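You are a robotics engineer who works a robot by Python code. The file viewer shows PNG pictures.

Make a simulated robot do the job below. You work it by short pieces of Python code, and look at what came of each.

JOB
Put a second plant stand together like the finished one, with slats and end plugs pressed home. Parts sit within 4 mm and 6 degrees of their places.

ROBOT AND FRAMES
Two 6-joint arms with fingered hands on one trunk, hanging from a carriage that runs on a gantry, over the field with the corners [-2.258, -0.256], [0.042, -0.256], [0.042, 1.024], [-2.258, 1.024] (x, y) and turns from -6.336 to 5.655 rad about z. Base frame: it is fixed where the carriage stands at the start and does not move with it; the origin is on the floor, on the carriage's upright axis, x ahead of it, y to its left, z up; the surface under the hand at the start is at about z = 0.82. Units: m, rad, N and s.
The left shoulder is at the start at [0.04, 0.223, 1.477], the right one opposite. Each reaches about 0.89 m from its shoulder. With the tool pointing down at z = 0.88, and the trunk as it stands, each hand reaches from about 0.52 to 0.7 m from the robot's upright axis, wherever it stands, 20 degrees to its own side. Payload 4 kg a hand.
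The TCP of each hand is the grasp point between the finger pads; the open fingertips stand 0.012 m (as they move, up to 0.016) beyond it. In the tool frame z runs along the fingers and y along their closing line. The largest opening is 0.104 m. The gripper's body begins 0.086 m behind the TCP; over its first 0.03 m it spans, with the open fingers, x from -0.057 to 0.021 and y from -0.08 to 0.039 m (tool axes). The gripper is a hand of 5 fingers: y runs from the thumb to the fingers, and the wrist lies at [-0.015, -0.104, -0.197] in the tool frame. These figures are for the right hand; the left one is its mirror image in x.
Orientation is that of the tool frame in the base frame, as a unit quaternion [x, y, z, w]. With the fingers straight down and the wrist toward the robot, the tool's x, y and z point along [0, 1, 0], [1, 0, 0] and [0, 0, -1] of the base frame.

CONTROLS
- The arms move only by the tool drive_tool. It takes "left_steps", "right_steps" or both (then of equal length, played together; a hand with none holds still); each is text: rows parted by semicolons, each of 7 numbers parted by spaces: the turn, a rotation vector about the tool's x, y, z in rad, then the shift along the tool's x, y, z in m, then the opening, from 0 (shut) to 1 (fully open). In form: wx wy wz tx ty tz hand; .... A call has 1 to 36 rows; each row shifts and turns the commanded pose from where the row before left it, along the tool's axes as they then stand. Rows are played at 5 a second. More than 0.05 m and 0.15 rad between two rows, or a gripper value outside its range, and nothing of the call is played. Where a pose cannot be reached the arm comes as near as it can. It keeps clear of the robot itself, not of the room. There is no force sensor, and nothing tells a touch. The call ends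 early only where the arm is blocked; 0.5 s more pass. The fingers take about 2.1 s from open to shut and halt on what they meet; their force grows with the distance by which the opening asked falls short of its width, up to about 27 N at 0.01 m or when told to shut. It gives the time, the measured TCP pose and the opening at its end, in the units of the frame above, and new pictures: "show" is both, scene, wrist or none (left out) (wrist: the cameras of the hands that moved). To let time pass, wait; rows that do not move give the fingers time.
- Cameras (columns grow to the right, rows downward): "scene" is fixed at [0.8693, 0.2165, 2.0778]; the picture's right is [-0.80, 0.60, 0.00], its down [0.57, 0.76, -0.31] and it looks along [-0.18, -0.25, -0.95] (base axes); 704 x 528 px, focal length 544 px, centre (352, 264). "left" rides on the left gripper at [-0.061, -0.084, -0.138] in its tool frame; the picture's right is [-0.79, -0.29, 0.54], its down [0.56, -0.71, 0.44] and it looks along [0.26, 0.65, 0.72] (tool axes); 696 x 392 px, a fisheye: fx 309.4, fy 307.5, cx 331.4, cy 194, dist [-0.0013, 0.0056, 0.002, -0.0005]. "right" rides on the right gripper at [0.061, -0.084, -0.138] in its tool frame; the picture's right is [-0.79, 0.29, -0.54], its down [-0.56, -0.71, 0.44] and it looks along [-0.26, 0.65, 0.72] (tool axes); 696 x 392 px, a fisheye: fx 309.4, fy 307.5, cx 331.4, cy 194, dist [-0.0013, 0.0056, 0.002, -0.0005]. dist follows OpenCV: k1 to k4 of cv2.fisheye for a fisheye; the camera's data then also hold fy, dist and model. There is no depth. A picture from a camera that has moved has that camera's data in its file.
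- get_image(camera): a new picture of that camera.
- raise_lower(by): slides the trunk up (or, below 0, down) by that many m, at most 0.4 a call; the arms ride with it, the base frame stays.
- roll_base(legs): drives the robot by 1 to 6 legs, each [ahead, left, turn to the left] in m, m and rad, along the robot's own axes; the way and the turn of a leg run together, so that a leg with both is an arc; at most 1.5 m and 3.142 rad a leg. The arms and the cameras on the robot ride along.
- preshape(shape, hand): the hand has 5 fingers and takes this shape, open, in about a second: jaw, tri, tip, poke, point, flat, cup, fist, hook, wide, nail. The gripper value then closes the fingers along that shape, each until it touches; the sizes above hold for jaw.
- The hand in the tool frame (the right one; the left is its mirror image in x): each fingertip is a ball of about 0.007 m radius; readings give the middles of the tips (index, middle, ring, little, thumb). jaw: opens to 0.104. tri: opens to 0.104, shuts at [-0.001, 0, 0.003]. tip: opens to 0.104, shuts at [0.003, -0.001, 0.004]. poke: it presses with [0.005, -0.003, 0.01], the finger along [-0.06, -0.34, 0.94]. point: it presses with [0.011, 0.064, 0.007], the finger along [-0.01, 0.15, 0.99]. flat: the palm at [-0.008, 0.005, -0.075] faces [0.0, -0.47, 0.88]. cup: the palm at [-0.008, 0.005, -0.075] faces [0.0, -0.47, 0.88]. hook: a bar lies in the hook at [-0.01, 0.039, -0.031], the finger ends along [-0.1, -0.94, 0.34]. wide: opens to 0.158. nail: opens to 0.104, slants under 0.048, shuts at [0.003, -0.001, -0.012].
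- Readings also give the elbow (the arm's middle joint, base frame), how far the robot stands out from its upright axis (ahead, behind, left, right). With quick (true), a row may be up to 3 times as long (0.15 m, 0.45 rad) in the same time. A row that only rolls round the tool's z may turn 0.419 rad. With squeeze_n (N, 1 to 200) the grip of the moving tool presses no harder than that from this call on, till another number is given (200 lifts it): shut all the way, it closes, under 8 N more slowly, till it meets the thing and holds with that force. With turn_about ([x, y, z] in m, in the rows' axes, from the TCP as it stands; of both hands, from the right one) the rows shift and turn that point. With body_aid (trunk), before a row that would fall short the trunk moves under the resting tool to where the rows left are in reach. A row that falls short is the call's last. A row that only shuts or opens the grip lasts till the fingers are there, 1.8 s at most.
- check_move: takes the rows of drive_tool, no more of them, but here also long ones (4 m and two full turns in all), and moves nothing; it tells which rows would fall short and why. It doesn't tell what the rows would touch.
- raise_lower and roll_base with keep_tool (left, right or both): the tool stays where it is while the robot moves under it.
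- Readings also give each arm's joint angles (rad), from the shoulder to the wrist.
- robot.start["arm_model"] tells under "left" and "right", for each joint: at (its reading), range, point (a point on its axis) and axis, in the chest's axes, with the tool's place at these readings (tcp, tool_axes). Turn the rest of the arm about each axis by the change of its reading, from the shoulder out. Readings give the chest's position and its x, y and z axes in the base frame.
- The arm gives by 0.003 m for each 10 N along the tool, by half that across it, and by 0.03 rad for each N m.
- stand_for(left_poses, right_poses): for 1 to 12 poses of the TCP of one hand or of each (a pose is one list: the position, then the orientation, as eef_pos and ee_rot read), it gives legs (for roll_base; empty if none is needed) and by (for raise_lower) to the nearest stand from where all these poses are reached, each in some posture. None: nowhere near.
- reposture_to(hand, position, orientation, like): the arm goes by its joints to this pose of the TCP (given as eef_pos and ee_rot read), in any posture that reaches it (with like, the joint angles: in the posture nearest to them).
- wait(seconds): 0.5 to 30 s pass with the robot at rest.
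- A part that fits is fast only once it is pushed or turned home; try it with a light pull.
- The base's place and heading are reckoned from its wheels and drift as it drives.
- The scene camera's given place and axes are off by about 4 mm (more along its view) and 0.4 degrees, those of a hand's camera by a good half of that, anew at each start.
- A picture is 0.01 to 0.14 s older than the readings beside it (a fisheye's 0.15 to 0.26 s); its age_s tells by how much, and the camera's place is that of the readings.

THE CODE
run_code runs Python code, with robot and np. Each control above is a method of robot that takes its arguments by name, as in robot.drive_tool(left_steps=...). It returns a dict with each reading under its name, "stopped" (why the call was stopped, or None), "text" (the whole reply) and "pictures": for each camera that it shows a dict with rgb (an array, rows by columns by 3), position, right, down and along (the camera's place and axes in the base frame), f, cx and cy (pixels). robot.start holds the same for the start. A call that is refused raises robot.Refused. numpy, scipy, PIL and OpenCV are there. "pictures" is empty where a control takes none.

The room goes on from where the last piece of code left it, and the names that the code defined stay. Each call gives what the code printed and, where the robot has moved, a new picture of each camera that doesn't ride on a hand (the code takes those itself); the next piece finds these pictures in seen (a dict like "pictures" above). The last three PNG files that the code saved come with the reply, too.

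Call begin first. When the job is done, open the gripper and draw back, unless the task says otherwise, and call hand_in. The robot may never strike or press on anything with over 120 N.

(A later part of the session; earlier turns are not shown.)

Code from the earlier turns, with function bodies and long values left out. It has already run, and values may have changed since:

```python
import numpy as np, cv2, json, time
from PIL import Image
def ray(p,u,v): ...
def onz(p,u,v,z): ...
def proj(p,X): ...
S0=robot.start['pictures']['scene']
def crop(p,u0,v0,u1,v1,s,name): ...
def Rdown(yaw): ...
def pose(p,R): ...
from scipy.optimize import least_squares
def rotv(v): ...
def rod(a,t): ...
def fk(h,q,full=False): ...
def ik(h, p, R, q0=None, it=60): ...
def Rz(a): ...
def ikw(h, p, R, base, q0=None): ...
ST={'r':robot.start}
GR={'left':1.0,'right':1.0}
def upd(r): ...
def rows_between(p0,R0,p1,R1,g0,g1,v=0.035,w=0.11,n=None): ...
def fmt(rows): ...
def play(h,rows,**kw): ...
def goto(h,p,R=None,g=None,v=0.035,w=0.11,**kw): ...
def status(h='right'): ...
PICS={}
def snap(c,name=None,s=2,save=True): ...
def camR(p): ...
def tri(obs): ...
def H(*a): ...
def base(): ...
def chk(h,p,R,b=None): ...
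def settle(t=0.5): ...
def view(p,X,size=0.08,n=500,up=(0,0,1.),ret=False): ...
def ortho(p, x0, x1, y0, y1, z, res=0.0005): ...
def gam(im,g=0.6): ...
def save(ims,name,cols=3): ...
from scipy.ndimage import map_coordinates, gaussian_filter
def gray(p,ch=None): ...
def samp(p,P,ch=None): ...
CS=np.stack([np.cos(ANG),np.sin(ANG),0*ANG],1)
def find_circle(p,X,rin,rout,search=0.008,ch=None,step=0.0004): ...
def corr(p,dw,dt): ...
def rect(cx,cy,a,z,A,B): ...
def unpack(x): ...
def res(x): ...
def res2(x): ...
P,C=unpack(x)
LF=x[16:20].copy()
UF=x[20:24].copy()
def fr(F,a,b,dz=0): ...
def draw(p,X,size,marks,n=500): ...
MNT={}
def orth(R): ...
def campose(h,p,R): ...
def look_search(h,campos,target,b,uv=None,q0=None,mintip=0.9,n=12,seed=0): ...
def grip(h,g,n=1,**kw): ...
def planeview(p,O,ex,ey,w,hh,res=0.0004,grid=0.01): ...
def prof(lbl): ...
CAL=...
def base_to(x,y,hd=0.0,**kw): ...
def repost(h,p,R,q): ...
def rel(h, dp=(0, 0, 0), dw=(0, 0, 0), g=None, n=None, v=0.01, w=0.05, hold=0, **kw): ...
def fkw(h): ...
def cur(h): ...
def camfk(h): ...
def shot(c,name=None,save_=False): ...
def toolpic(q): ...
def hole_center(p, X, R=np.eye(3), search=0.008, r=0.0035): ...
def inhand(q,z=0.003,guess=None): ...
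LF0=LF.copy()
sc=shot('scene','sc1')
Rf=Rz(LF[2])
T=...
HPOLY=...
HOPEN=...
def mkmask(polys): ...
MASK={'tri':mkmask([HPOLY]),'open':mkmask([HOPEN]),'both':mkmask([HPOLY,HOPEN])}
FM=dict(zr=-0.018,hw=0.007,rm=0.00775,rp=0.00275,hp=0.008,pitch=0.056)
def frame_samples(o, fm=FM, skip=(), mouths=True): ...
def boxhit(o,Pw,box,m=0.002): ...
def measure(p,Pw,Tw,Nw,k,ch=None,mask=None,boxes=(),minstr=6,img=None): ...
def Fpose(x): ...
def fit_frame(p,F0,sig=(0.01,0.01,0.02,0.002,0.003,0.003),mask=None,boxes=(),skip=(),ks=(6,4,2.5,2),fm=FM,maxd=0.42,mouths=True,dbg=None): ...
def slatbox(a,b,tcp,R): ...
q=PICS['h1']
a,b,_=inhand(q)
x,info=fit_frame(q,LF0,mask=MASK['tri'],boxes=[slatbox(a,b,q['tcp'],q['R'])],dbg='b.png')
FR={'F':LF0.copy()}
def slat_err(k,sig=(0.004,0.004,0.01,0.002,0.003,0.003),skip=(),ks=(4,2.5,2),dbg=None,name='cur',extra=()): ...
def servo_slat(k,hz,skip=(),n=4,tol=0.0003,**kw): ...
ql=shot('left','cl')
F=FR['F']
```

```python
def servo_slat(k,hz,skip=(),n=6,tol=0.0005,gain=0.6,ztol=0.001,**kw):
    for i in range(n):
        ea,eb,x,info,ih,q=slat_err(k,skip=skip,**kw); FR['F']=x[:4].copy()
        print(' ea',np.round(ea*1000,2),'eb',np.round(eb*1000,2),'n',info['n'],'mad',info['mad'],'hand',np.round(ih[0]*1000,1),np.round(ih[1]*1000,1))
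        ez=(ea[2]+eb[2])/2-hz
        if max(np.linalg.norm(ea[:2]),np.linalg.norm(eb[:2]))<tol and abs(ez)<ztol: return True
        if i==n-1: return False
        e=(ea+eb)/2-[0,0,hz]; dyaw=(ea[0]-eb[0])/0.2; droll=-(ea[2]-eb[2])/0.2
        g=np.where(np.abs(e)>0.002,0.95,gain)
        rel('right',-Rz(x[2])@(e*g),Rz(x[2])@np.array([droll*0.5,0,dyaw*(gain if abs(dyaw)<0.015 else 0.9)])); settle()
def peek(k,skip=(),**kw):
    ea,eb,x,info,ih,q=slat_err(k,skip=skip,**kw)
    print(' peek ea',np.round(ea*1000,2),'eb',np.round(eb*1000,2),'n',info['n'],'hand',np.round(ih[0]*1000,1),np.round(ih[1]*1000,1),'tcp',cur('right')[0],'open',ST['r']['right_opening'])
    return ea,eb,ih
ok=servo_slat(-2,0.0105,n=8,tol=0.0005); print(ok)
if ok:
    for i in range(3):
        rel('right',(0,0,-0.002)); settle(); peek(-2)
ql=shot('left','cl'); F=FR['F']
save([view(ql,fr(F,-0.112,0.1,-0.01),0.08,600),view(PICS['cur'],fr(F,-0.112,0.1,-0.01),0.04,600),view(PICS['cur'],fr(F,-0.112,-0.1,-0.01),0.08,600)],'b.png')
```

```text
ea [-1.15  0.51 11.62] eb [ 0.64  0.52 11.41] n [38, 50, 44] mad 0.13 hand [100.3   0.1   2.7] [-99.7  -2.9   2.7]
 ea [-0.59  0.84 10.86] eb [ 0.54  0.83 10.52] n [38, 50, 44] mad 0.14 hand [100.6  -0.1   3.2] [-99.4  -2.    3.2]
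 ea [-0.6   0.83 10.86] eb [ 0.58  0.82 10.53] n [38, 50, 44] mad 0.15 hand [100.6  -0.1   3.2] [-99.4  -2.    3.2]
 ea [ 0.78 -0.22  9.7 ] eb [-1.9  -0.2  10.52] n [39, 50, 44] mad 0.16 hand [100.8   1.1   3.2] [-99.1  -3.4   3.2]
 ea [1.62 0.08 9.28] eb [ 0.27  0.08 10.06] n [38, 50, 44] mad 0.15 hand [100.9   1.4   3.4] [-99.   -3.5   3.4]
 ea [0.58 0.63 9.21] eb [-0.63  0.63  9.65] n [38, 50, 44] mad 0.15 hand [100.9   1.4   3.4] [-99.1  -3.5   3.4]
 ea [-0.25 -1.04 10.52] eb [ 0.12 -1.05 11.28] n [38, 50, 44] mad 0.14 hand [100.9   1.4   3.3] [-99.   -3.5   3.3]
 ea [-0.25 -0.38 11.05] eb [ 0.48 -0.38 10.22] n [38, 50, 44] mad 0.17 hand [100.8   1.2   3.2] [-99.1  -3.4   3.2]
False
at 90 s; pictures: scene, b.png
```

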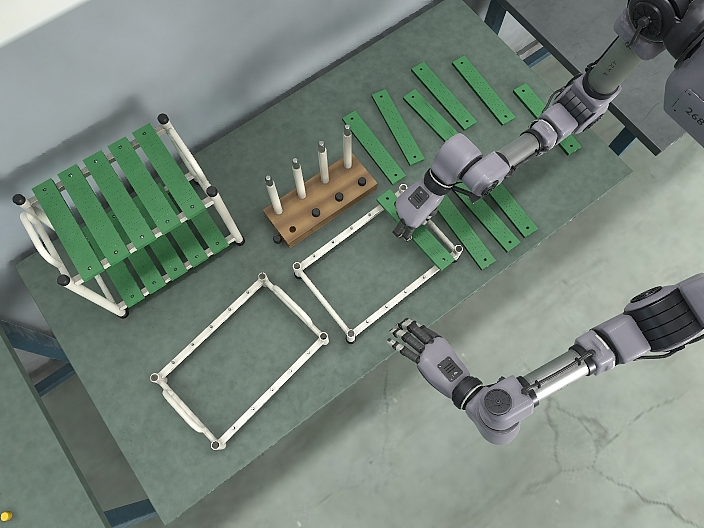

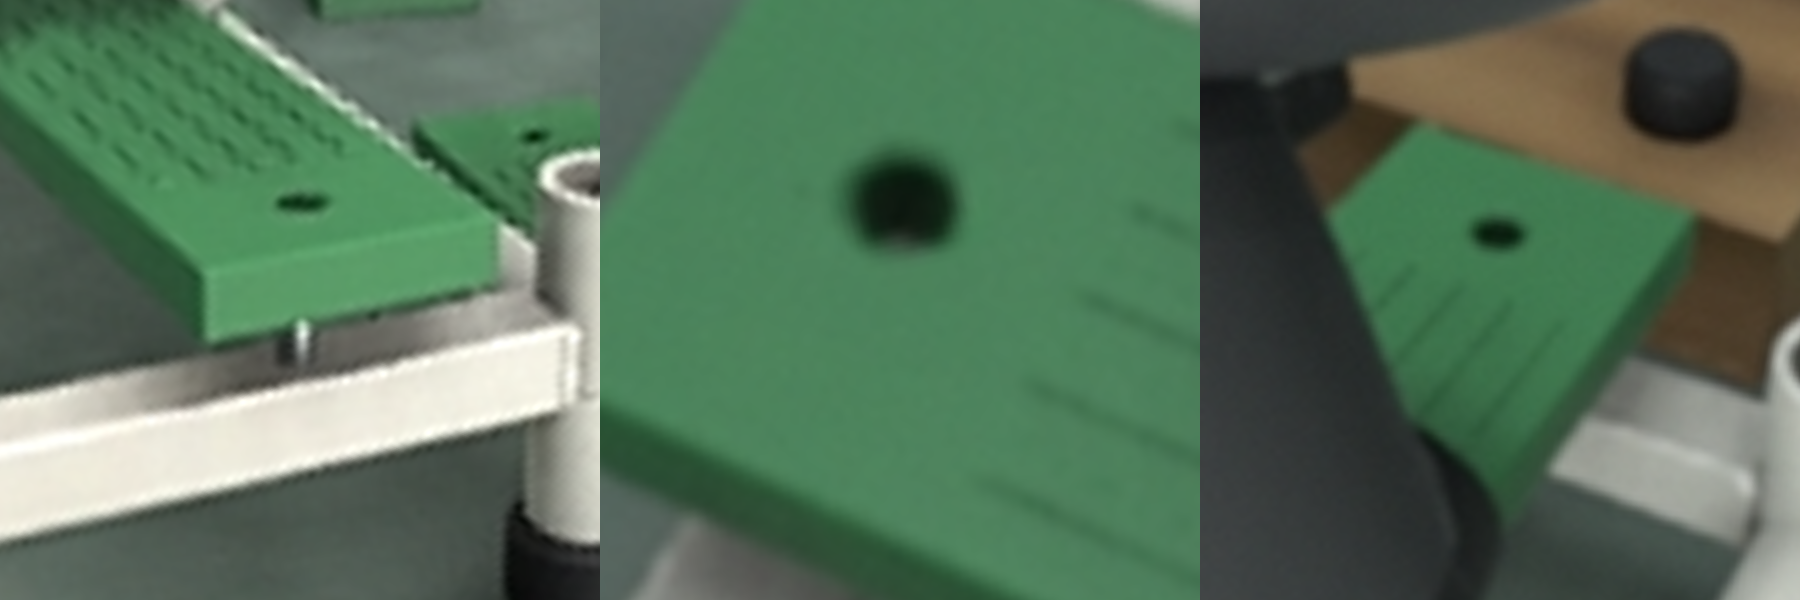

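```python
def green(p):
    if '_gr' not in p:
        a=p['rgb'].astype(float); p['_gr']=a[...,1]-0.5*(a[...,0]+a[...,2])
    return p['_gr']
SM=dict(hl=0.116,hw=0.021,t=0.009,rh=0.0032)
def slat_samples(o,sm=SM):
    Pp=[];Tt=[];Nn=[];Kk=[]; hl,hw,t=sm['hl'],sm['hw'],sm['t']
    def add(p,tt,n,k): Pp.append(p);Tt.append(tt);Nn.append(n);Kk.append(k)
    for sx in (-1,1):
        for c in CS[::2]: add(np.array([0.1*sx,0,0])+sm['rh']*c,np.array([-c[1],c[0],0]),c,0)
    for ax,half,other in ((1,hw,hl),(0,hl,hw)):
        for s in (-1,1):
            n=np.zeros(3); n[ax]=s; tt=np.zeros(3); tt[1-ax]=1
            for u in np.arange(-other+0.004,other-0.0039,0.004 if ax==1 else 0.002):
                p=n*half+tt*u; d=o-p; wpx=309*t*abs(d@n)/np.linalg.norm(d)/np.hypot(d@n,d[2])
                if d@n<=0: add(p,tt,-n,1)
                elif wpx>3.5:
                    add(p,tt,np.array([0,0,1.]),2); add(p-[0,0,t],tt,np.array([0,0,1.]),3)
    return np.array(Pp),np.array(Tt),np.array(Nn),np.array(Kk)
def fit_slat(views,c0,R0,sig=(0.003,0.003,0.003,0.05,0.04,0.04),ks=(4,2.5,2),sm=SM,dbg=None):
    # views: list of (pic,mask,boxes,weight)
    x=np.zeros(6); pose_=lambda x:(c0+R0@x[:3],R0@rotv(x[3:]))
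    for k in ks:
        c,R=pose_(x); dat=[]
        for p,mask,boxes,wt in views:
            Pp,Tt,Nn,Kk=slat_samples((p['position']-c)@R,sm); Pw=Pp@R.T+c
            m1,n1,ok1,s1=measure(p,Pw,Tt@R.T,Nn@R.T,k,ch=1,mask=mask,boxes=boxes,minstr=4)
            m2,n2,ok2,s2=measure(p,Pw,Tt@R.T,Nn@R.T,k,mask=mask,boxes=boxes,minstr=3,img=green(p))
            g=(Kk==1)|(Kk==3); m=np.where(g[:,None],m2,m1); ok=np.where(g,ok2,ok1)
            o=(p['position']-c)@R
            ok&=~((Kk==0)&((o[2]/np.linalg.norm(o-Pp,axis=1))*0.0064*309/np.linalg.norm(o-Pp,axis=1)<3))
            dat.append((p,Pp,m,n1,ok,Kk,wt/np.array([0.35,0.5,0.6,0.9])[Kk]))
        def f(x):
            c,R=pose_(x); r=np.concatenate([((proj(p,Pp[ok]@R.T+c)-m[ok])*n[ok]).sum(1)*w[ok] for p,Pp,m,n,ok,Kk,w in dat])
            sc=max(1.0,k/2); return np.r_[np.sign(r)*sc*np.sqrt(np.log1p((r/sc)**2)),x/np.array(sig)]
        s=least_squares(f,x,x_scale=0.001); x=s.x
    c,R=pose_(x); info=[]; ims=[]
    for p,Pp,m,n,ok,Kk,w in dat:
        uv=proj(p,Pp@R.T+c); r=((uv-m)*n).sum(1)
        info.append([(int((ok&(Kk==j)).sum()),round(float(np.median(r[ok&(Kk==j)])),2)) if (ok&(Kk==j)).any() else None for j in range(4)])
        if dbg:
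            im=cv2.resize(p['rgb'],None,fx=2,fy=2,interpolation=cv2.INTER_CUBIC)
            for u,o_,rr in zip(uv,ok,r):
                if o_: cv2.circle(im,(int(u[0]*2),int(u[1]*2)),1,(255,0,0) if abs(rr)<0.6 else (0,0,255),-1)
            ims.append(im)
    if dbg: save(ims,dbg,1)
    return c,R,info,np.sqrt(np.diag(np.linalg.inv(s.jac.T@s.jac)))
RS_T=np.diag([1.,-1,-1])
for n in ('g0','g1','g2','h1','cur'):
    t=toolpic(PICS[n]); a,b,_=inhand(PICS[n],z=0.0025); yaw=np.arctan2((a-b)[1],(a-b)[0])
    c,R,info,sd=fit_slat([(t,MASK['tri'],(),1.0)],(a+b)/2,Rz(yaw)@RS_T,dbg='a.png' if n=='cur' else None)
    print(n,np.round((c+R[:,0]*0.1)*1000,2),np.round((c-R[:,0]*0.1)*1000,2),'roll',round(R[2,1],4),info,sd)
```

```text
g0 [100.16   0.68   1.67] [-99.83  -0.1    2.63] roll 0.0088 [[(32, 0.14), (63, 0.1), (38, -0.13), (37, 0.08)]] [0.0002 0.0001 0.0002 0.0048 0.0027 0.0015]
g1 [99.95 -1.14  1.54] [-100.05   -1.71    2.32] roll 0.007 [[(32, -0.04), (64, 0.09), (39, -0.15), (37, 0.16)]] [0.0002 0.0001 0.0002 0.0047 0.0026 0.0015]
g2 [99.9  -1.22  2.61] [-100.09   -1.8     1.92] roll -0.0059 [[(32, 0.09), (34, 0.02), (37, -0.1), (38, 0.19)]] [0.0002 0.0001 0.0002 0.0073 0.0032 0.0017]
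h1 [99.98 -0.96  2.41] [-100.02   -1.94    2.02] roll -0.0003 [[(32, 0.03), (65, 0.08), (37, -0.11), (38, 0.28)]] [0.0002 0.0001 0.0002 0.0048 0.0027 0.0015]
cur [100.26   0.13   1.07] [-99.7   -3.09   3.28] roll 0.0082 [[(32, 0.01), (65, 0.11), (37, -0.18), (38, 0.24)]] [0.0002 0.0001 0.0002 0.0047 0.0026 0.0015]
at 90 s; pictures: a.png
```

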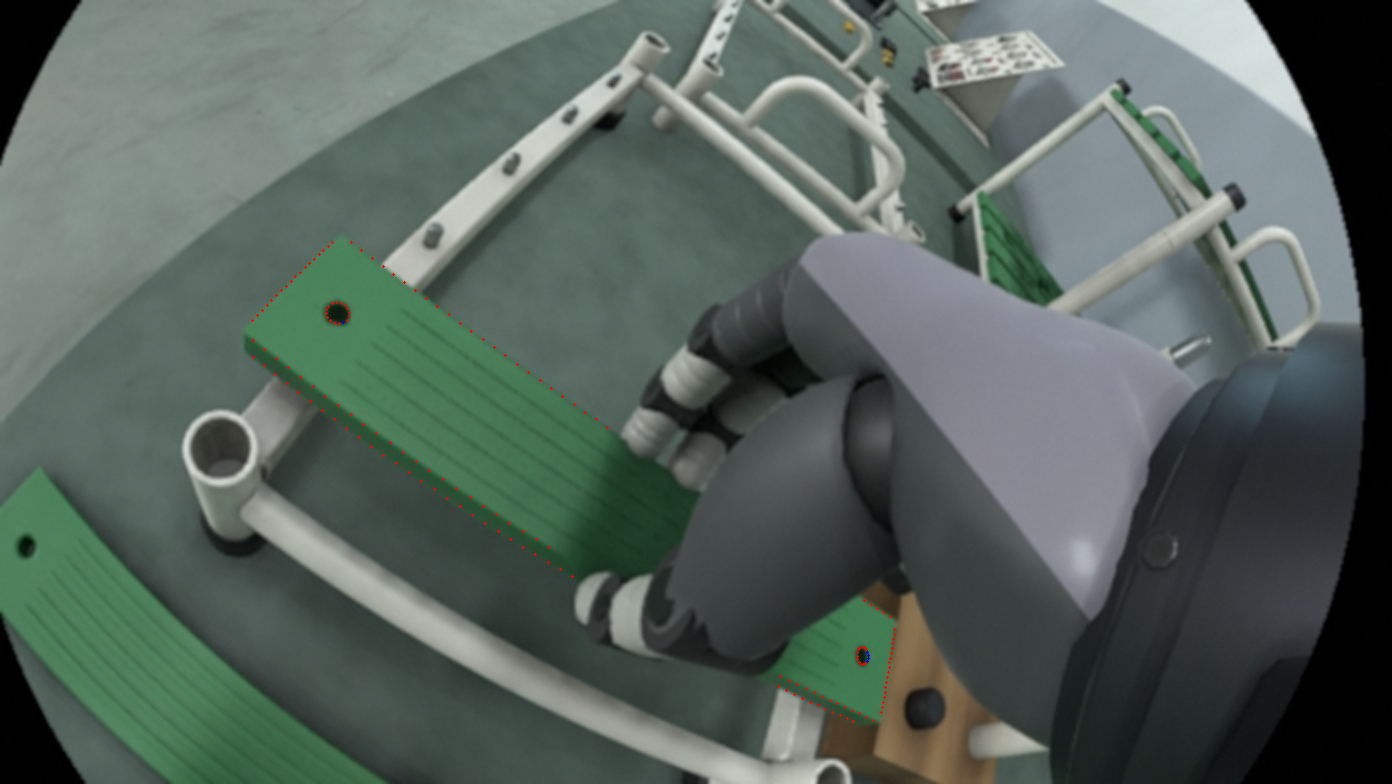

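```python
IH={}
def slat_err(k,sig=(0.004,0.004,0.01,0.002,0.003,0.003),skip=(),ks=(4,2.5,2),dbg=None,name='cur',extra=()):
    q=shot('right',name); t=toolpic(q); a,b,inf=inhand(q,z=0.0025); yaw=np.arctan2((a-b)[1],(a-b)[0])
    cs,Rs,si,sd=fit_slat([(t,MASK['tri'],(),1.0)],(a+b)/2,Rz(yaw)@RS_T,sig=(0.003,0.003,0.003,0.03,0.04,0.04))
    a=cs+Rs@[0.1,0,0]; b=cs+Rs@[-0.1,0,0]; IH['roll']=Rs[2,1]
    bx=slatbox(a,b,q['tcp'],q['R'])
    F=FR['F']; boxes=[bx]+[(fr(F,j*0.056,0,-0.018+0.0045),Rz(F[2]),(0.021,0.116,0.0045)) for j in skip]+list(extra)
    x,info=fit_frame(q,F,sig=sig,mask=MASK['tri'],boxes=boxes,skip=skip,ks=ks,dbg=dbg)
    c,R=Fpose(x); A=q['tcp']+q['R']@(a-0.009*Rs[:,2]); B=q['tcp']+q['R']@(b-0.009*Rs[:,2])
    ea=(A-c)@R-[k*0.056,0.1,-0.018]; eb=(B-c)@R-[k*0.056,-0.1,-0.018]
    return ea,eb,x,info,(a,b,inf),q
ok=servo_slat(-2,0.0105,n=8,tol=0.0007); print(ok)
if ok:
    for i in range(3):
        rel('right',(0,0,-0.002)); settle(); peek(-2)
ql=shot('left','cl'); F=FR['F']
save([view(ql,fr(F,-0.112,0.1,-0.01),0.08,500),view(PICS['cur'],fr(F,-0.112,0.1,-0.01),0.04,500),view(PICS['cur'],fr(F,-0.112,-0.1,-0.01),0.08,500)],'b.png')
```

```text
ea [-1.17 -0.83 13.08] eb [ 0.92 -0.8  10.11] n [38, 50, 44] mad 0.16 hand [100.3   0.1   1.1] [-99.7  -3.1   3.2]
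 ea [-1.41 -1.22 11.72] eb [ 0.59 -1.21 10.37] n [38, 50, 44] mad 0.13 hand [100.   -0.6   1.2] [-100.    -2.2    3.1]
 ea [-0.42 -0.18 10.67] eb [ 1.04 -0.18 10.36] n [38, 50, 44] mad 0.14 hand [99.9 -1.1  1.6] [-100.1   -1.3    2.7]
 ea [ 0.58 -0.04 10.91] eb [-0.49 -0.04 10.71] n [38, 50, 44] mad 0.16 hand [100.1   0.3   2. ] [-99.8  -2.7   2.6]
True
 peek ea [0.86 0.14 8.55] eb [-0.53  0.14  8.92] n [38, 50, 44] hand [100.2   0.4   2.1] [-99.8  -2.7   2.5] tcp [ 0.4729 -0.0712  0.8919] open 0.0348
 peek ea [0.44 0.1  8.22] eb [-0.72  0.11  6.8 ] n [38, 50, 44] hand [100.2   0.3   1.1] [-99.8  -2.8   3.1] tcp [ 0.4724 -0.0713  0.8901] open 0.0348
 peek ea [0.26 0.04 4.74] eb [-0.68  0.04  5.74] n [39, 51, 44] hand [100.2   0.2   2.4] [-99.8  -2.7   1.9] tcp [ 0.4726 -0.0707  0.8878] open 0.0348
at 96 s; pictures: scene, b.png
```

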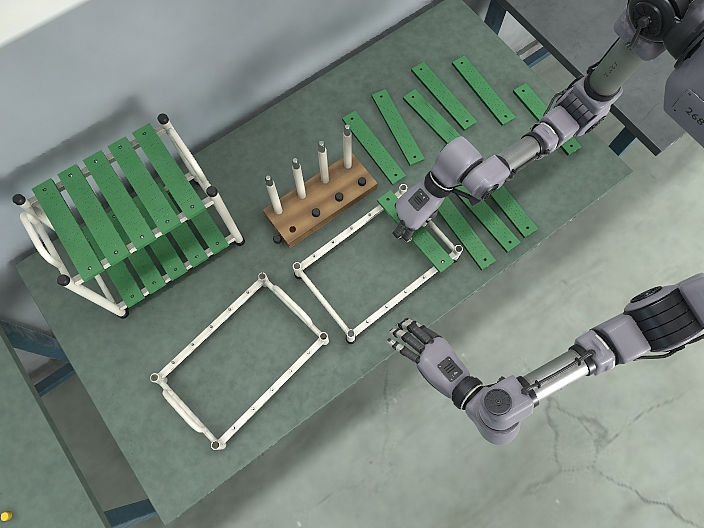

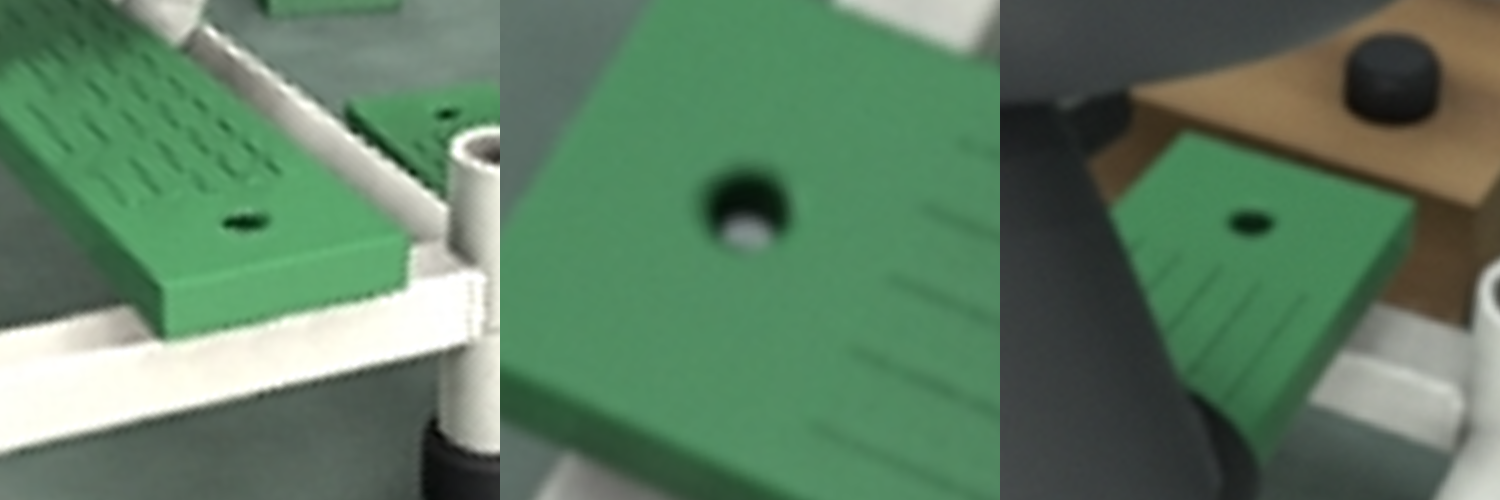

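```python
for i in range(3):
    rel('right',(0,0,-0.0015)); settle(); peek(-2)
ql=shot('left','cl'); F=FR['F']
save([view(ql,fr(F,-0.112,0.1,-0.01),0.08,500),view(PICS['cur'],fr(F,-0.112,0.1,-0.01),0.04,500),view(PICS['cur'],fr(F,-0.112,-0.1,-0.01),0.08,500)],'b.png')
```

```text
peek ea [0.36 0.31 3.8 ] eb [-0.72  0.3   4.22] n [43, 51, 44] hand [100.2   0.2   2. ] [-99.8  -2.7   2.3] tcp [ 0.4726 -0.0712  0.8869] open 0.0348
 peek ea [-0.02  0.11  2.67] eb [-0.67  0.1   2.92] n [44, 50, 44] hand [100.1   0.    1.9] [-99.9  -2.6   2.1] tcp [ 0.4719 -0.0713  0.885 ] open 0.0348
 peek ea [0.47 0.77 1.  ] eb [-0.17  0.77  1.87] n [46, 51, 44] hand [100.   -0.1   2. ] [-99.9  -2.5   1.9] tcp [ 0.4729 -0.0705  0.884 ] open 0.0347
at 99 s; pictures: scene, b.png
```

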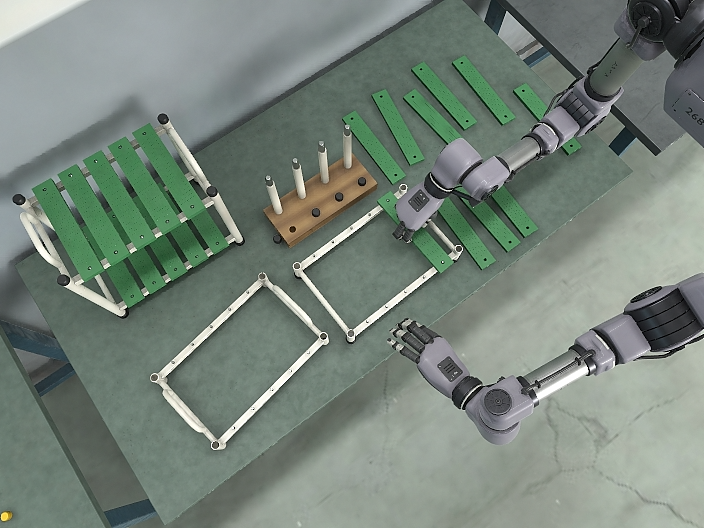

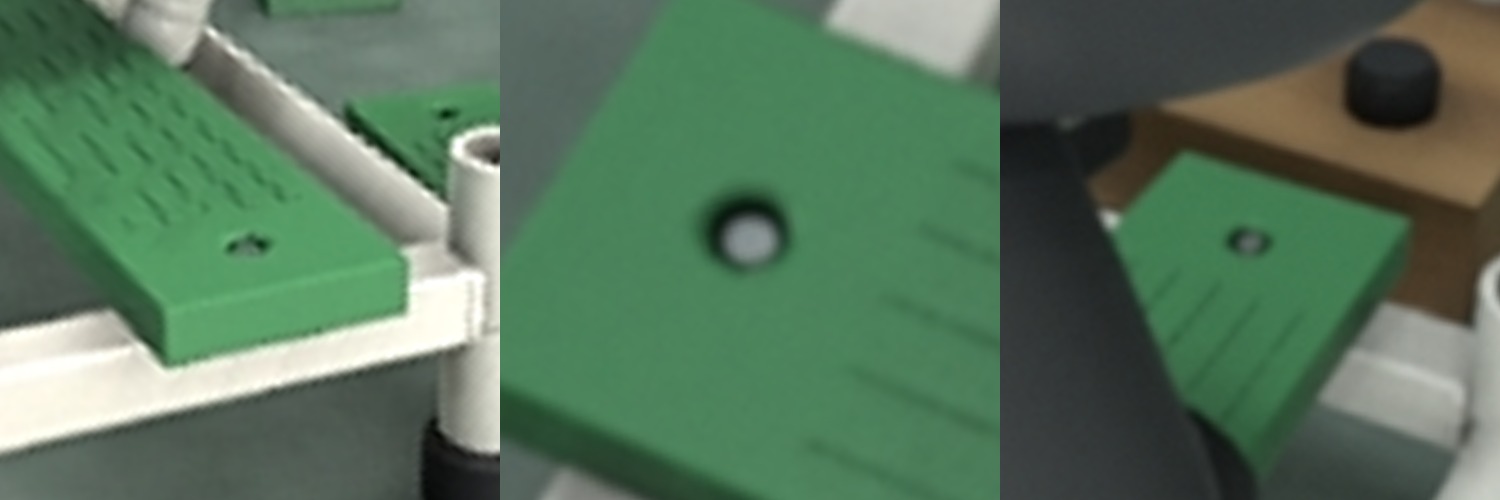

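```python
def slat_rest(k,q,skip,mask='both',dbg=None,sig=(0.004,0.004,0.01,0.002,0.003,0.003)):
    F=FR['F']; boxes=[(fr(F,j*0.056,0,-0.018+0.0045),Rz(F[2]),(0.021,0.116,0.0055)) for j in skip]
    x,info=fit_frame(q,F,sig=sig,mask=MASK[mask],boxes=boxes,skip=skip,ks=(4,2.5,2)); c,R=Fpose(x)
    cs,Rs,si,sd=fit_slat([(q,MASK[mask],(),1.0)],c+R@[k*0.056,0,-0.008],R@Rz(np.pi/2),sig=(0.0005,0.0005,0.003,0.02,0.02,0.005),ks=(3,2),dbg=dbg)
    A=(cs+Rs@[0.1,0,-0.009]-c)@R-[k*0.056,0.1,-0.018]; B=(cs+Rs@[-0.1,0,-0.009]-c)@R-[k*0.056,-0.1,-0.018]
    print(' rest',k,np.round(A*1000,2),np.round(B*1000,2),info['n'],si)
    return A,B
grip('right',0.5); rel('right',(0,0,0.03),v=0.01); settle()
q=shot('right','cur'); slat_rest(-2,q,(-2,),dbg='a.png')
ql=shot('left','before'); F=FR['F']
save([view(ql,fr(F,-0.112,0.1,-0.01),0.08,500),view(PICS['cur'],fr(F,-0.112,0.1,-0.01),0.04,500),view(ql,fr(F,-0.112,-0.1,-0.01),0.08,500)],'b.png')
```

```text
rest -2 [-0.07  0.42  1.74] [-0.26  0.42  1.67] [38, 48, 44] [[(31, -0.65), (72, -0.0), (35, -0.04), (32, 0.07)]]
at 102 s; pictures: scene, a.png, b.png
```

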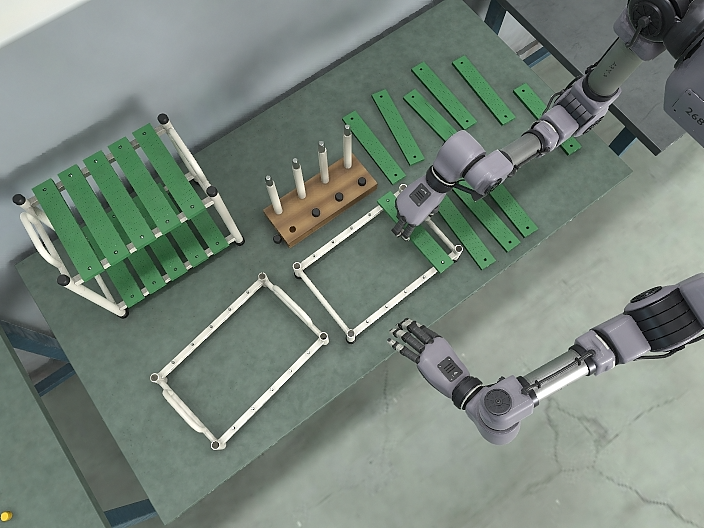

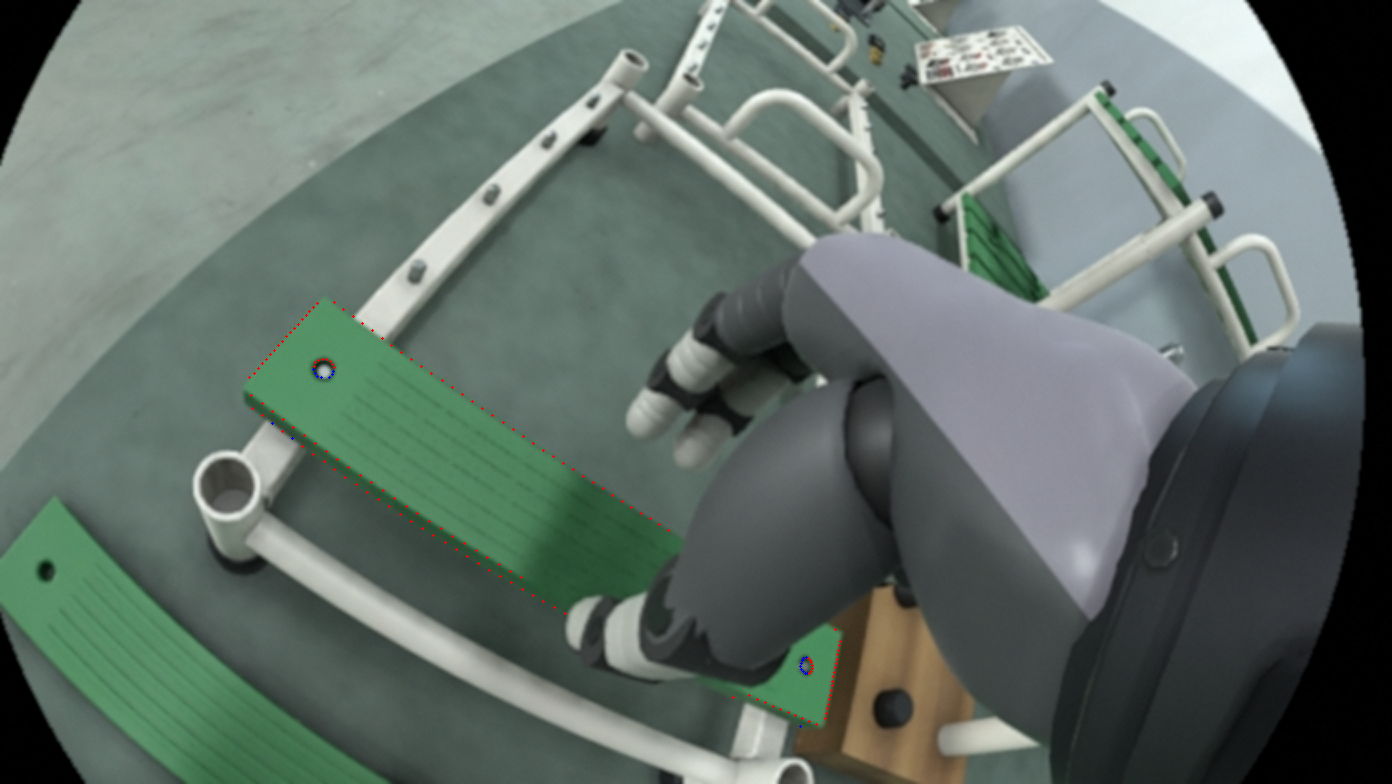

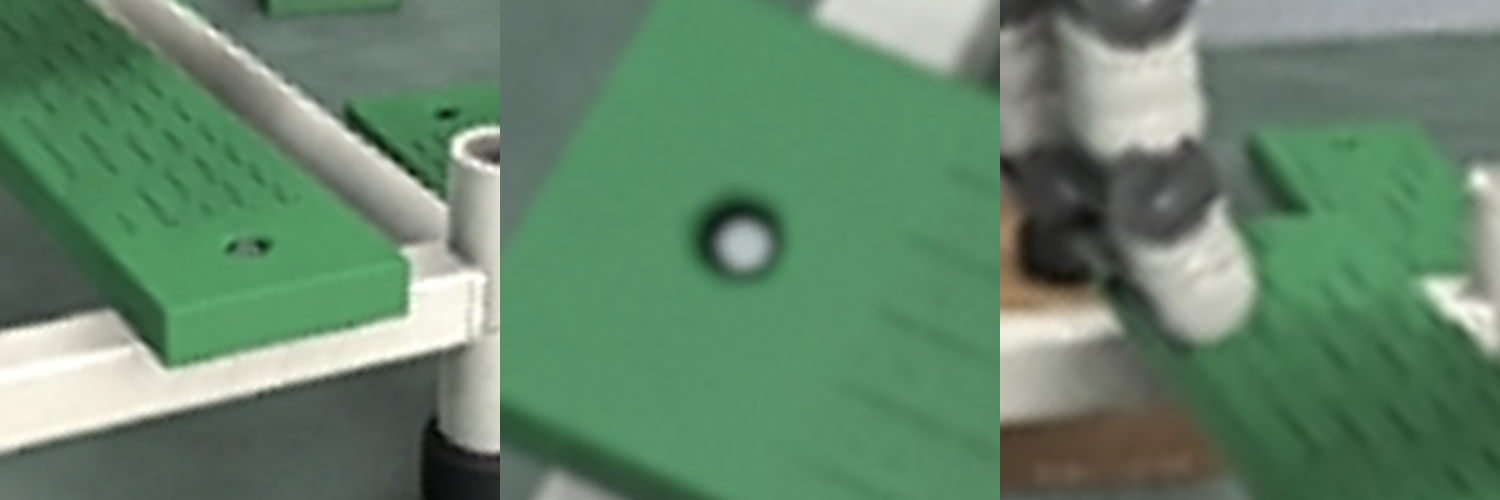

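```python
F=FR['F']
grip('right',0.0,squeeze_n=15); print(ST['r']['right_fingertips'])
X=fr(F,-0.112,0.085,-0.018+0.009); ztop=X[2]
goto('right',(X[0],X[1],ztop+0.03),Rdown(F[2])); goto('right',(X[0],X[1],ztop+0.016),Rdown(F[2]),v=0.01); settle()
z0=cur('right')[0][2]; T=[]
for i in range(8):
    rel('right',(0,0,-0.002)); 
    ft=np.array(ST['r']['right_fingertips'])
    print(i,'cmd',round(z0-0.002*(i+1)-ztop,4),'is',np.round(cur('right')[0]-[X[0],X[1],ztop],4),ft[[0,1,4]].ravel())
    if i in (1,3,5,7): T.append(view(shot('left'),fr(F,-0.112,0.1,-0.01),0.08,450))
rel('right',(0,0,0.03)); settle(); ql=shot('left','after')
T.append(view(ql,fr(F,-0.112,0.1,-0.01),0.08,450)); T.append(view(PICS['before'],fr(F,-0.112,0.1,-0.01),0.08,450))
save(T,'b.png')
```

```text
[[0.0054, 0.0037, 0.0043], [-0.0102, 0.0019, 0.0049], [-0.026, -0.0074, -0.056], [-0.043, -0.0086, -0.0617], [-0.0006, -0.0069, 0.0033]]
goto off by [ 0.0022 -0.0164 -0.0002] 0.004506114196843459
goto off by [ 0.0023 -0.0165  0.0137] 0.004740226557750876
0 cmd 0.0277 is [ 0.0021 -0.0157  0.0269] [ 0.0063  0.0013  0.003  -0.0094  0.0006  0.0029 -0.0009 -0.0048  0.0033]
1 cmd 0.0257 is [ 0.0017 -0.0159  0.0253] [ 0.0063  0.0013  0.003  -0.0094  0.0006  0.0029 -0.0009 -0.0048  0.0033]
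2 cmd 0.0237 is [ 0.0004 -0.0152  0.0229] [ 0.0063  0.0013  0.003  -0.0094  0.0006  0.0029 -0.0009 -0.0048  0.0033]
3 cmd 0.0217 is [ 0.0008 -0.0158  0.0215] [ 0.0063  0.0013  0.003  -0.0094  0.0006  0.0029 -0.0009 -0.0048  0.0033]
4 cmd 0.0197 is [ 0.0015 -0.0178  0.0199] [ 0.0063  0.0013  0.003  -0.0094  0.0006  0.0029 -0.0009 -0.0048  0.0033]
5 cmd 0.0177 is [ 0.0016 -0.0151  0.017 ] [ 0.0063  0.0013  0.003  -0.0094  0.0006  0.0029 -0.0009 -0.0048  0.0033]
6 cmd 0.0157 is [ 0.0015 -0.0147  0.0147] [ 0.0063  0.0013  0.003  -0.0094  0.0006  0.0029 -0.0009 -0.0048  0.0033]
7 cmd 0.0137 is [ 0.0005 -0.0145  0.013 ] [ 0.0061  0.0008  0.0038 -0.0094  0.0006  0.0029 -0.0009 -0.0048  0.0033]
at 115 s; pictures: scene, b.png
```

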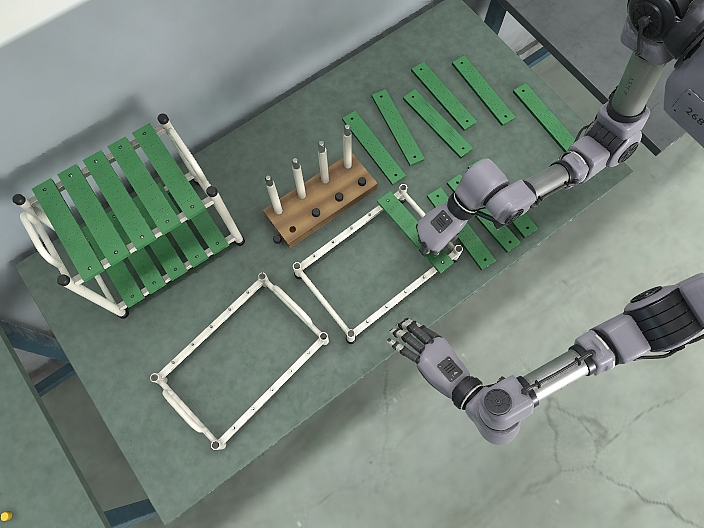

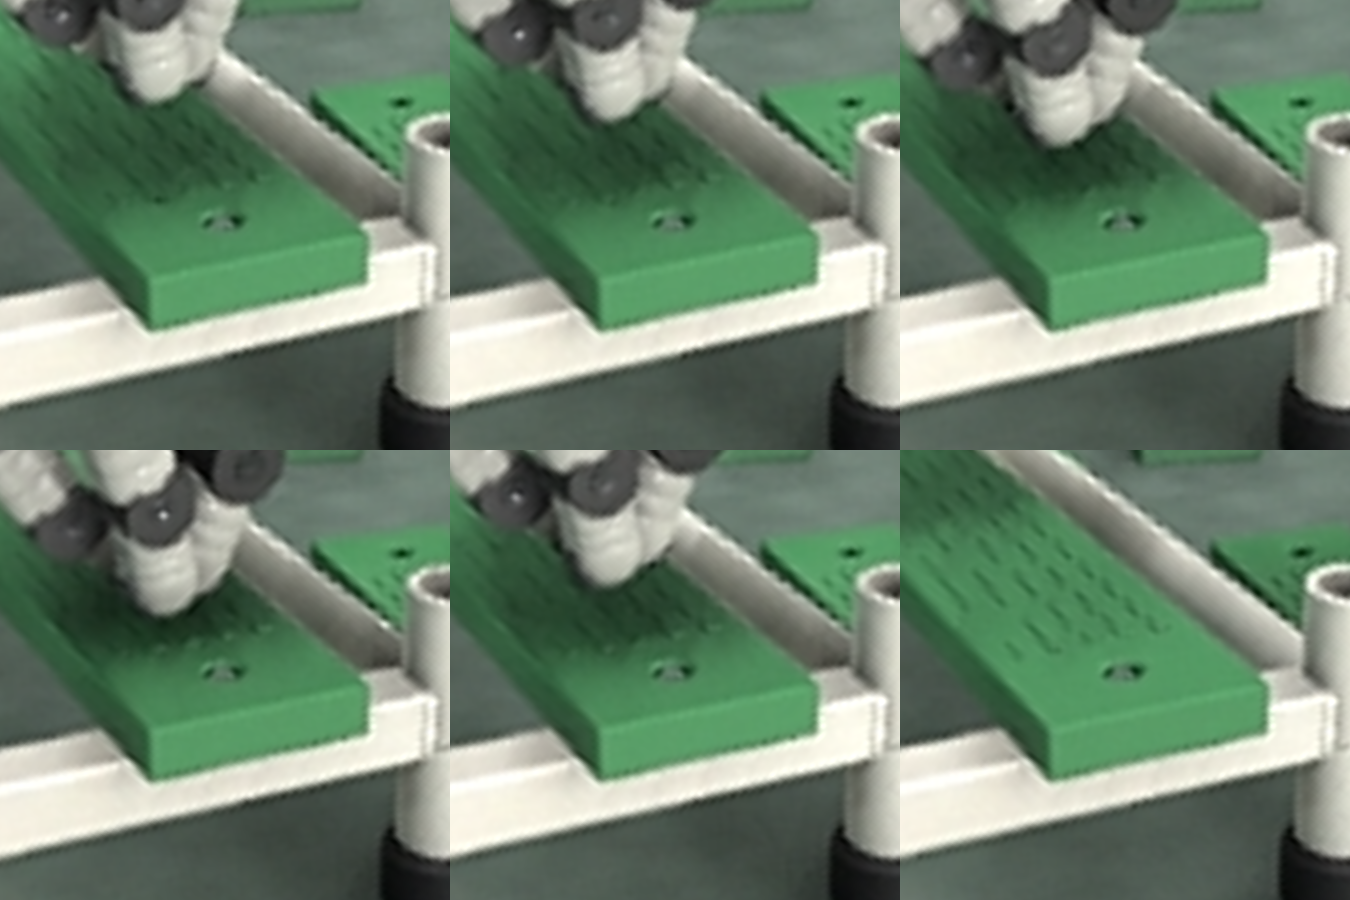

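```python
status()
p0,R0=cur('right')
for dp in ((0,0,0.03),(0,0.03,0.01),(0,-0.03,0.03)):
    print(dp,robot.check_move(right_steps=fmt(rows_between(p0,R0,p0+dp,R0,0,0,v=0.01)))['text'])
```

```text
t 114.6 right [ 0.4696 -0.0004  0.899 ] z [-0.0052 -0.0027 -1.    ] y [ 0.9995  0.0335 -0.0053] open 0.0 q [-0.126, -0.199, 0.0, 1.939, -0.141, -1.168, -0.105] base [0.0314, 0.2095, 0.009] chest [0.034, 0.2127, 1.396]
(0, 0, 0.03) right hand would fall short: row 1, 2, 3 (row 1: the arm would meet the robot's body; short by 0.01 m and 0.0 rad; the last pose is in reach with the trunk moved by -0.05 m; with body_aid the robot looks for a place from which the rows are in reach)
right fingertips at the last pose, as now bent (base frame): [[0.469, 0.004, 0.927], [0.468, -0.012, 0.929], [0.463, -0.029, 0.994], [0.461, -0.044, 1.0], [0.462, -0.003, 0.928]]
(0, 0.03, 0.01) right hand would fall short: row 1, 2, 3, 4 (row 1: the arm would meet the robot's body; short by 0.007 m and 0.0 rad; the last pose is in reach with the trunk moved by 0.15 m; with body_aid the robot looks for a place from which the rows are in reach)
right fingertips at the last pose, as now bent (base frame): [[0.469, 0.034, 0.907], [0.469, 0.018, 0.909], [0.463, 0.001, 0.975], [0.462, -0.014, 0.98], [0.462, 0.027, 0.908]]
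(0, -0.03, 0.03) every row is in reach
right fingertips at the last pose, as now bent (base frame): [[0.469, -0.026, 0.927], [0.469, -0.042, 0.929], [0.464, -0.059, 0.995], [0.462, -0.074, 1.0], [0.462, -0.033, 0.928]]
at 117 s; pictures: scene
```

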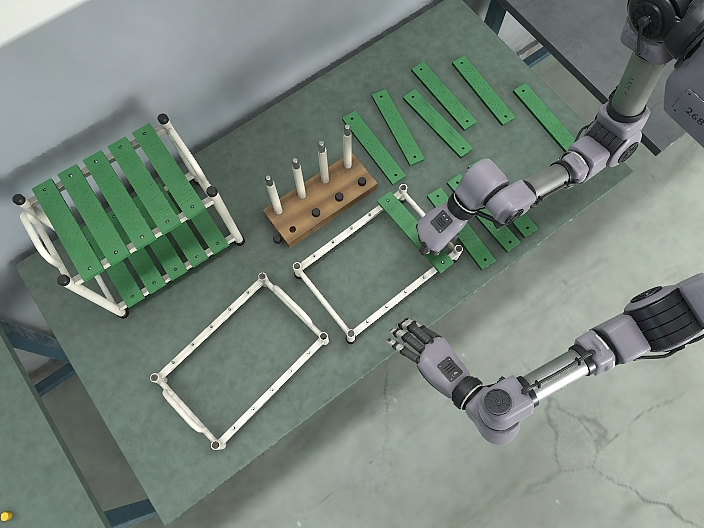

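```python
STD=('t:','left_','right_','trunk travel','robot x','stands out','chest ')
def play(h,rows,strict=True,**kw):
    r=None
    for i in range(0,len(rows),36):
        r=upd(robot.drive_tool(**{h+'_steps':fmt(rows[i:i+36])},**kw))
        GR[h]=rows[min(i+35,len(rows)-1)][6]
        ex=[l for l in r['text'].split('\n') if l and not l.startswith(STD)]
        if ex: print('NOTE:',ex)
        if r['stopped'] or any('short' in l or 'block' in l for l in ex):
            if strict: raise RuntimeError('move ended early')
            break
    return r
rel('right',(0,-0.05,0.04),v=0.02); status()
base_to(0.04,0.275); settle(); status()
goto('right',(0.50,-0.05,0.93),Rdown(0.03)); settle()
q=shot('right','cur'); F=FR['F']
x,info=fit_frame(q,F,mask=MASK['both'],boxes=[(fr(F,-0.112,0,-0.0135),Rz(F[2]),(0.021,0.116,0.0055))],skip=(-2,)); print(x-np.r_[F,0,0],info); FR['F']=F=x[:4].copy()
shot('left','before')
X=fr(F,-0.112,0.085,-0.018+0.009); ztop=X[2]
goto('right',(X[0],X[1],ztop+0.03),Rdown(F[2])); goto('right',(X[0],X[1],ztop+0.016),Rdown(F[2]),v=0.01); settle()
z0=cur('right')[0][2]; T=[]
for i in range(8):
    rel('right',(0,0,-0.002)); 
    ft=np.array(ST['r']['right_fingertips'])
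    print(i,'cmd',round(z0-0.002*(i+1)-ztop,4),'is',np.round(cur('right')[0]-[X[0],X[1],ztop],4),ft[[0,1,4]].ravel())
    if i in (1,3,5,7): T.append(view(shot('left'),fr(F,-0.112,0.1,-0.01),0.08,450))
rel('right',(0,0,0.04)); settle(); ql=shot('left','after')
T.append(view(ql,fr(F,-0.112,0.1,-0.01),0.08,450)); T.append(view(PICS['before'],fr(F,-0.112,0.1,-0.01),0.08,450))
save(T,'b.png')
```

```text
NOTE: ["right joints allow a turn about the tool's z of: [0.349, -1.745]"]
t 120.4 right [ 0.4681 -0.0518  0.9411] z [-0.0017 -0.0036 -1.    ] y [ 0.9995  0.0322 -0.0018] open 0.0 q [-0.115, -0.003, 0.0, 2.073, 0.01, -1.314, -0.026] base [0.0314, 0.2095, 0.009] chest [0.034, 0.2128, 1.396]
t 122.5 right [0.4728 0.0103 0.9414] z [-0.0026 -0.0037 -1.    ] y [ 0.9995  0.0331 -0.0028] open 0.0 q [-0.115, -0.005, 0.0, 2.072, 0.009, -1.314, -0.028] base [0.0381, 0.2729, 0.008] chest [0.0389, 0.2745, 1.3968]
NOTE: ["right joints allow a turn about the tool's z of: [2.094, -1.745]"]
[-0.0011  0.0003  0.0016  0.0008  0.0021  0.0004] {'n': [32, 52, 44], 'med': [-0.06, 0.09, 0.04], 'mad': 0.14, 'sd': array([0.0001, 0.0001, 0.0006, 0.0002, 0.002 , 0.0017])}
NOTE: ["right joints allow a turn about the tool's z of: [0.349, -1.92]"]
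NOTE: ["right joints allow a turn about the tool's z of: [0.524, -1.92]"]
NOTE: ["right joints allow a turn about the tool's z of: [0.524, -1.92]"]
0 cmd 0.0139 is [0.0025 0.0004 0.0145] [ 0.0056  0.0011  0.0024 -0.0095  0.0003  0.0022 -0.0009 -0.0048  0.0033]
NOTE: ["right joints allow a turn about the tool's z of: [0.524, -1.92]"]
1 cmd 0.0119 is [0.0002 0.0004 0.0124] [ 0.0066  0.0016  0.0028 -0.0095  0.0003  0.0022 -0.0009 -0.0048  0.0033]
NOTE: ["right joints allow a turn about the tool's z of: [0.524, -1.92]"]
2 cmd 0.0099 is [ 0.0003 -0.0001  0.0124] [ 0.0055  0.001   0.003  -0.0095  0.0003  0.0022 -0.0009 -0.0048  0.0033]
NOTE: ["right joints allow a turn about the tool's z of: [0.524, -1.92]"]
3 cmd 0.0079 is [ 0.0014 -0.0001  0.0132] [ 0.0055  0.001   0.003  -0.0095  0.0003  0.0022 -0.0009 -0.0048  0.0033]
NOTE: ["right joints allow a turn about the tool's z of: [0.524, -1.92]"]
4 cmd 0.0059 is [ 0.0013 -0.0003  0.0132] [ 0.0055  0.001   0.003  -0.0095  0.0003  0.0022 -0.0009 -0.0048  0.0033]
NOTE: ["right joints allow a turn about the tool's z of: [0.524, -1.92]"]
5 cmd 0.0039 is [0.0006 0.0004 0.0126] [ 0.0055  0.001   0.003  -0.0095  0.0003  0.0022 -0.0009 -0.0048  0.0033]
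NOTE: ["right joints allow a turn about the tool's z of: [0.524, -1.92]"]
6 cmd 0.0019 is [ 0.0013 -0.0001  0.0127] [ 0.0055  0.001   0.003  -0.0095  0.0003  0.0022 -0.0009 -0.0048  0.0033]
NOTE: ["right joints allow a turn about the tool's z of: [0.524, -1.92]"]
7 cmd -0.0001 is [0.0013 0.0001 0.0126] [ 0.0055  0.001   0.003  -0.0095  0.0003  0.0022 -0.0006 -0.0079  0.0035]
NOTE: ["right joints allow a turn about the tool's z of: [0.349, -1.745]"]
at 134 s; pictures: scene, b.png
```

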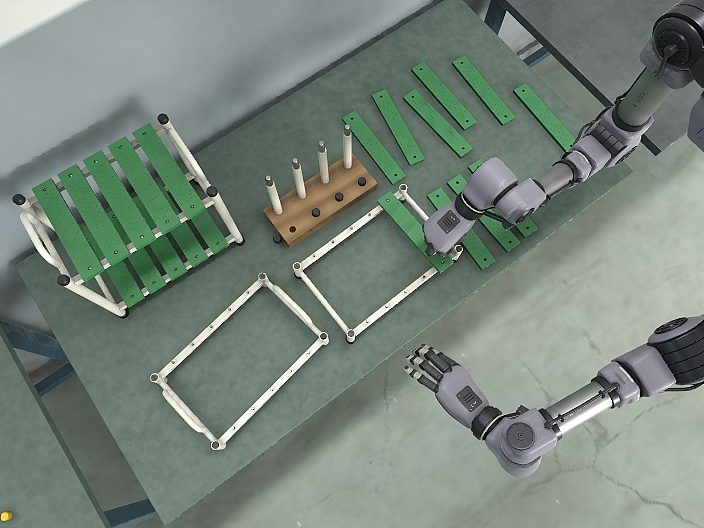

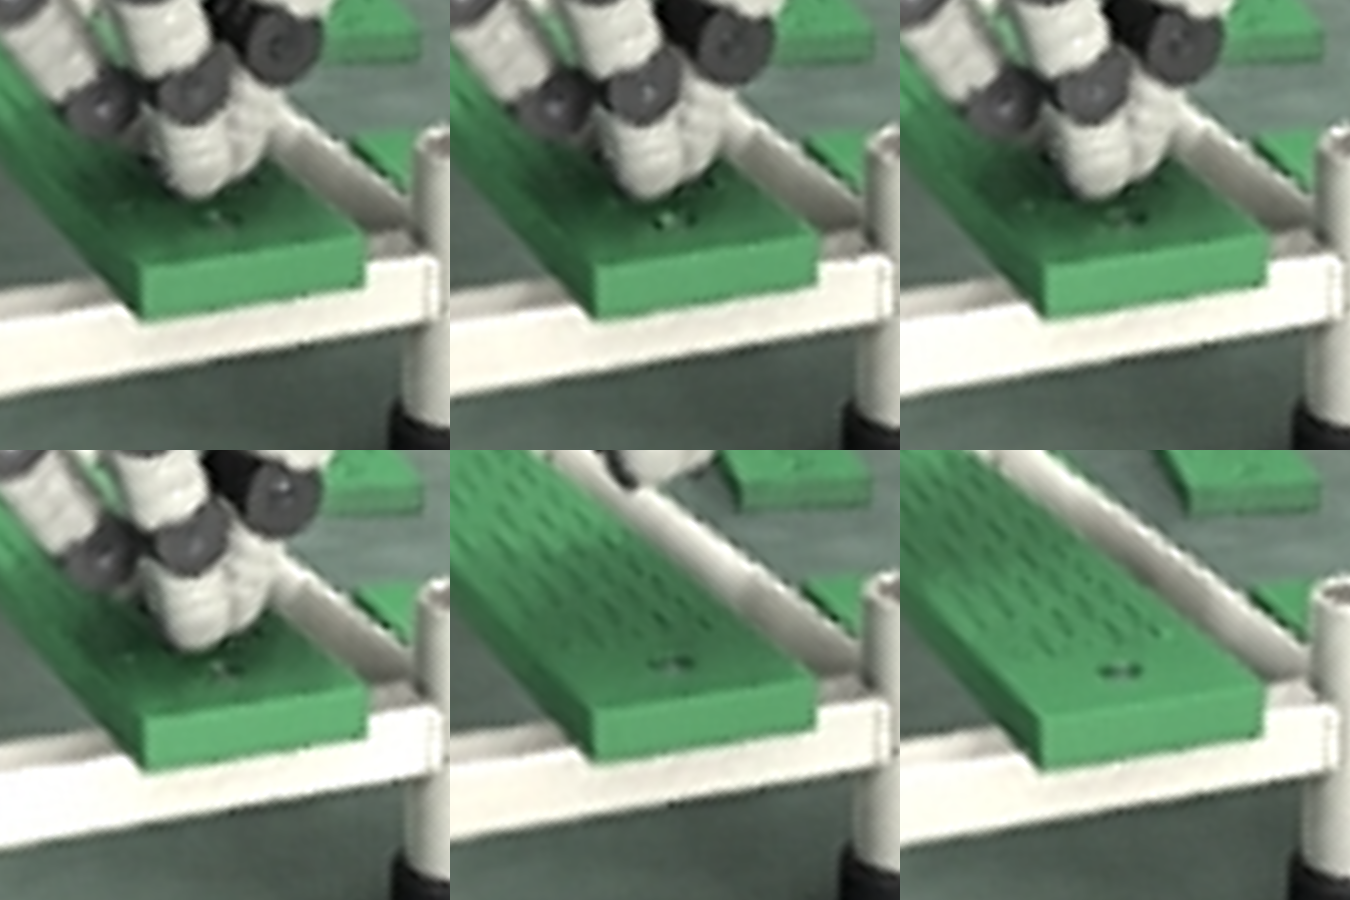

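```python
STD=STD+('right joints allow','left joints allow')
SM['t']=0.010
def press_at(X,yaw,depth=0.011,zc=0.0105,back=0.03):
    # X: point on the surface
    goto('right',X+[0,0,zc+0.012],Rdown(yaw),v=0.03)
    p=cur('right')[0]; d=X+[0,0,zc-depth]-p
    rel('right',d,n=6,hold=2); pz=cur('right')[0]-X
    rel('right',(0,0,depth+back),n=3)
    return pz
F=FR['F']
X=fr(F,-0.112,-0.087,-0.018+0.0107)
goto('right',X+[0,0,0.04],Rdown(F[2]))
print(press_at(X,F[2]))
X=fr(F,-0.112,0); goto('right',(X[0],X[1],0.914),Rdown(F[2]),g=0.5); settle()
q=shot('right','cur'); slat_rest(-2,q,(-2,))
save([view(PICS['cur'],fr(F,-0.112,0.1,-0.01),0.04,500),view(PICS['cur'],fr(F,-0.112,-0.1,-0.01),0.04,500),view(PICS['cur'],fr(F,-0.13,-0.1,-0.015),0.06,500)],'b.png')
b=base()
for cp in ((0.47,0.27,0.87),(0.50,0.30,0.87)):
    c,q,p,R=look_search('left',np.array(cp),np.array((0.47,0.03,0.87)),b,uv=(470,180),mintip=0.88)
    cam=campose('left',p,R); print(round(c,2),q,'tcp',p,'z',R[:,2],'y',R[:,1],'cam',cam['position'],proj(cam,(0.47,0.03,0.87)))
```

```text
[ 0.0008 -0.0002  0.0098]
 rest -2 [0.33 0.36 0.48] [-0.41  0.37  1.93] [38, 48, 44] [[(28, -0.55), (72, 0.01), (35, 0.04), (33, -0.21)]]
0.8 [ 0.6005 -0.2014  0.      0.45    1.7329 -1.4233 -2.6917] tcp [0.5409 0.1371 0.9226] z [ 0.4108 -0.8553 -0.3158] y [-0.3733 -0.4738  0.7976] cam [0.4649 0.2821 0.8678] [486.2287 173.3957]
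0.4 [ 0.4149 -0.2014  0.      0.5676  1.2603 -1.6287  1.1077] tcp [0.4021 0.1707 0.8798] z [-0.1733 -0.8093  0.5613] y [-0.2478 -0.5157 -0.8201] cam [0.505  0.3085 0.8644] [467.9695 163.4734]
at 143 s; pictures: scene, b.png
```

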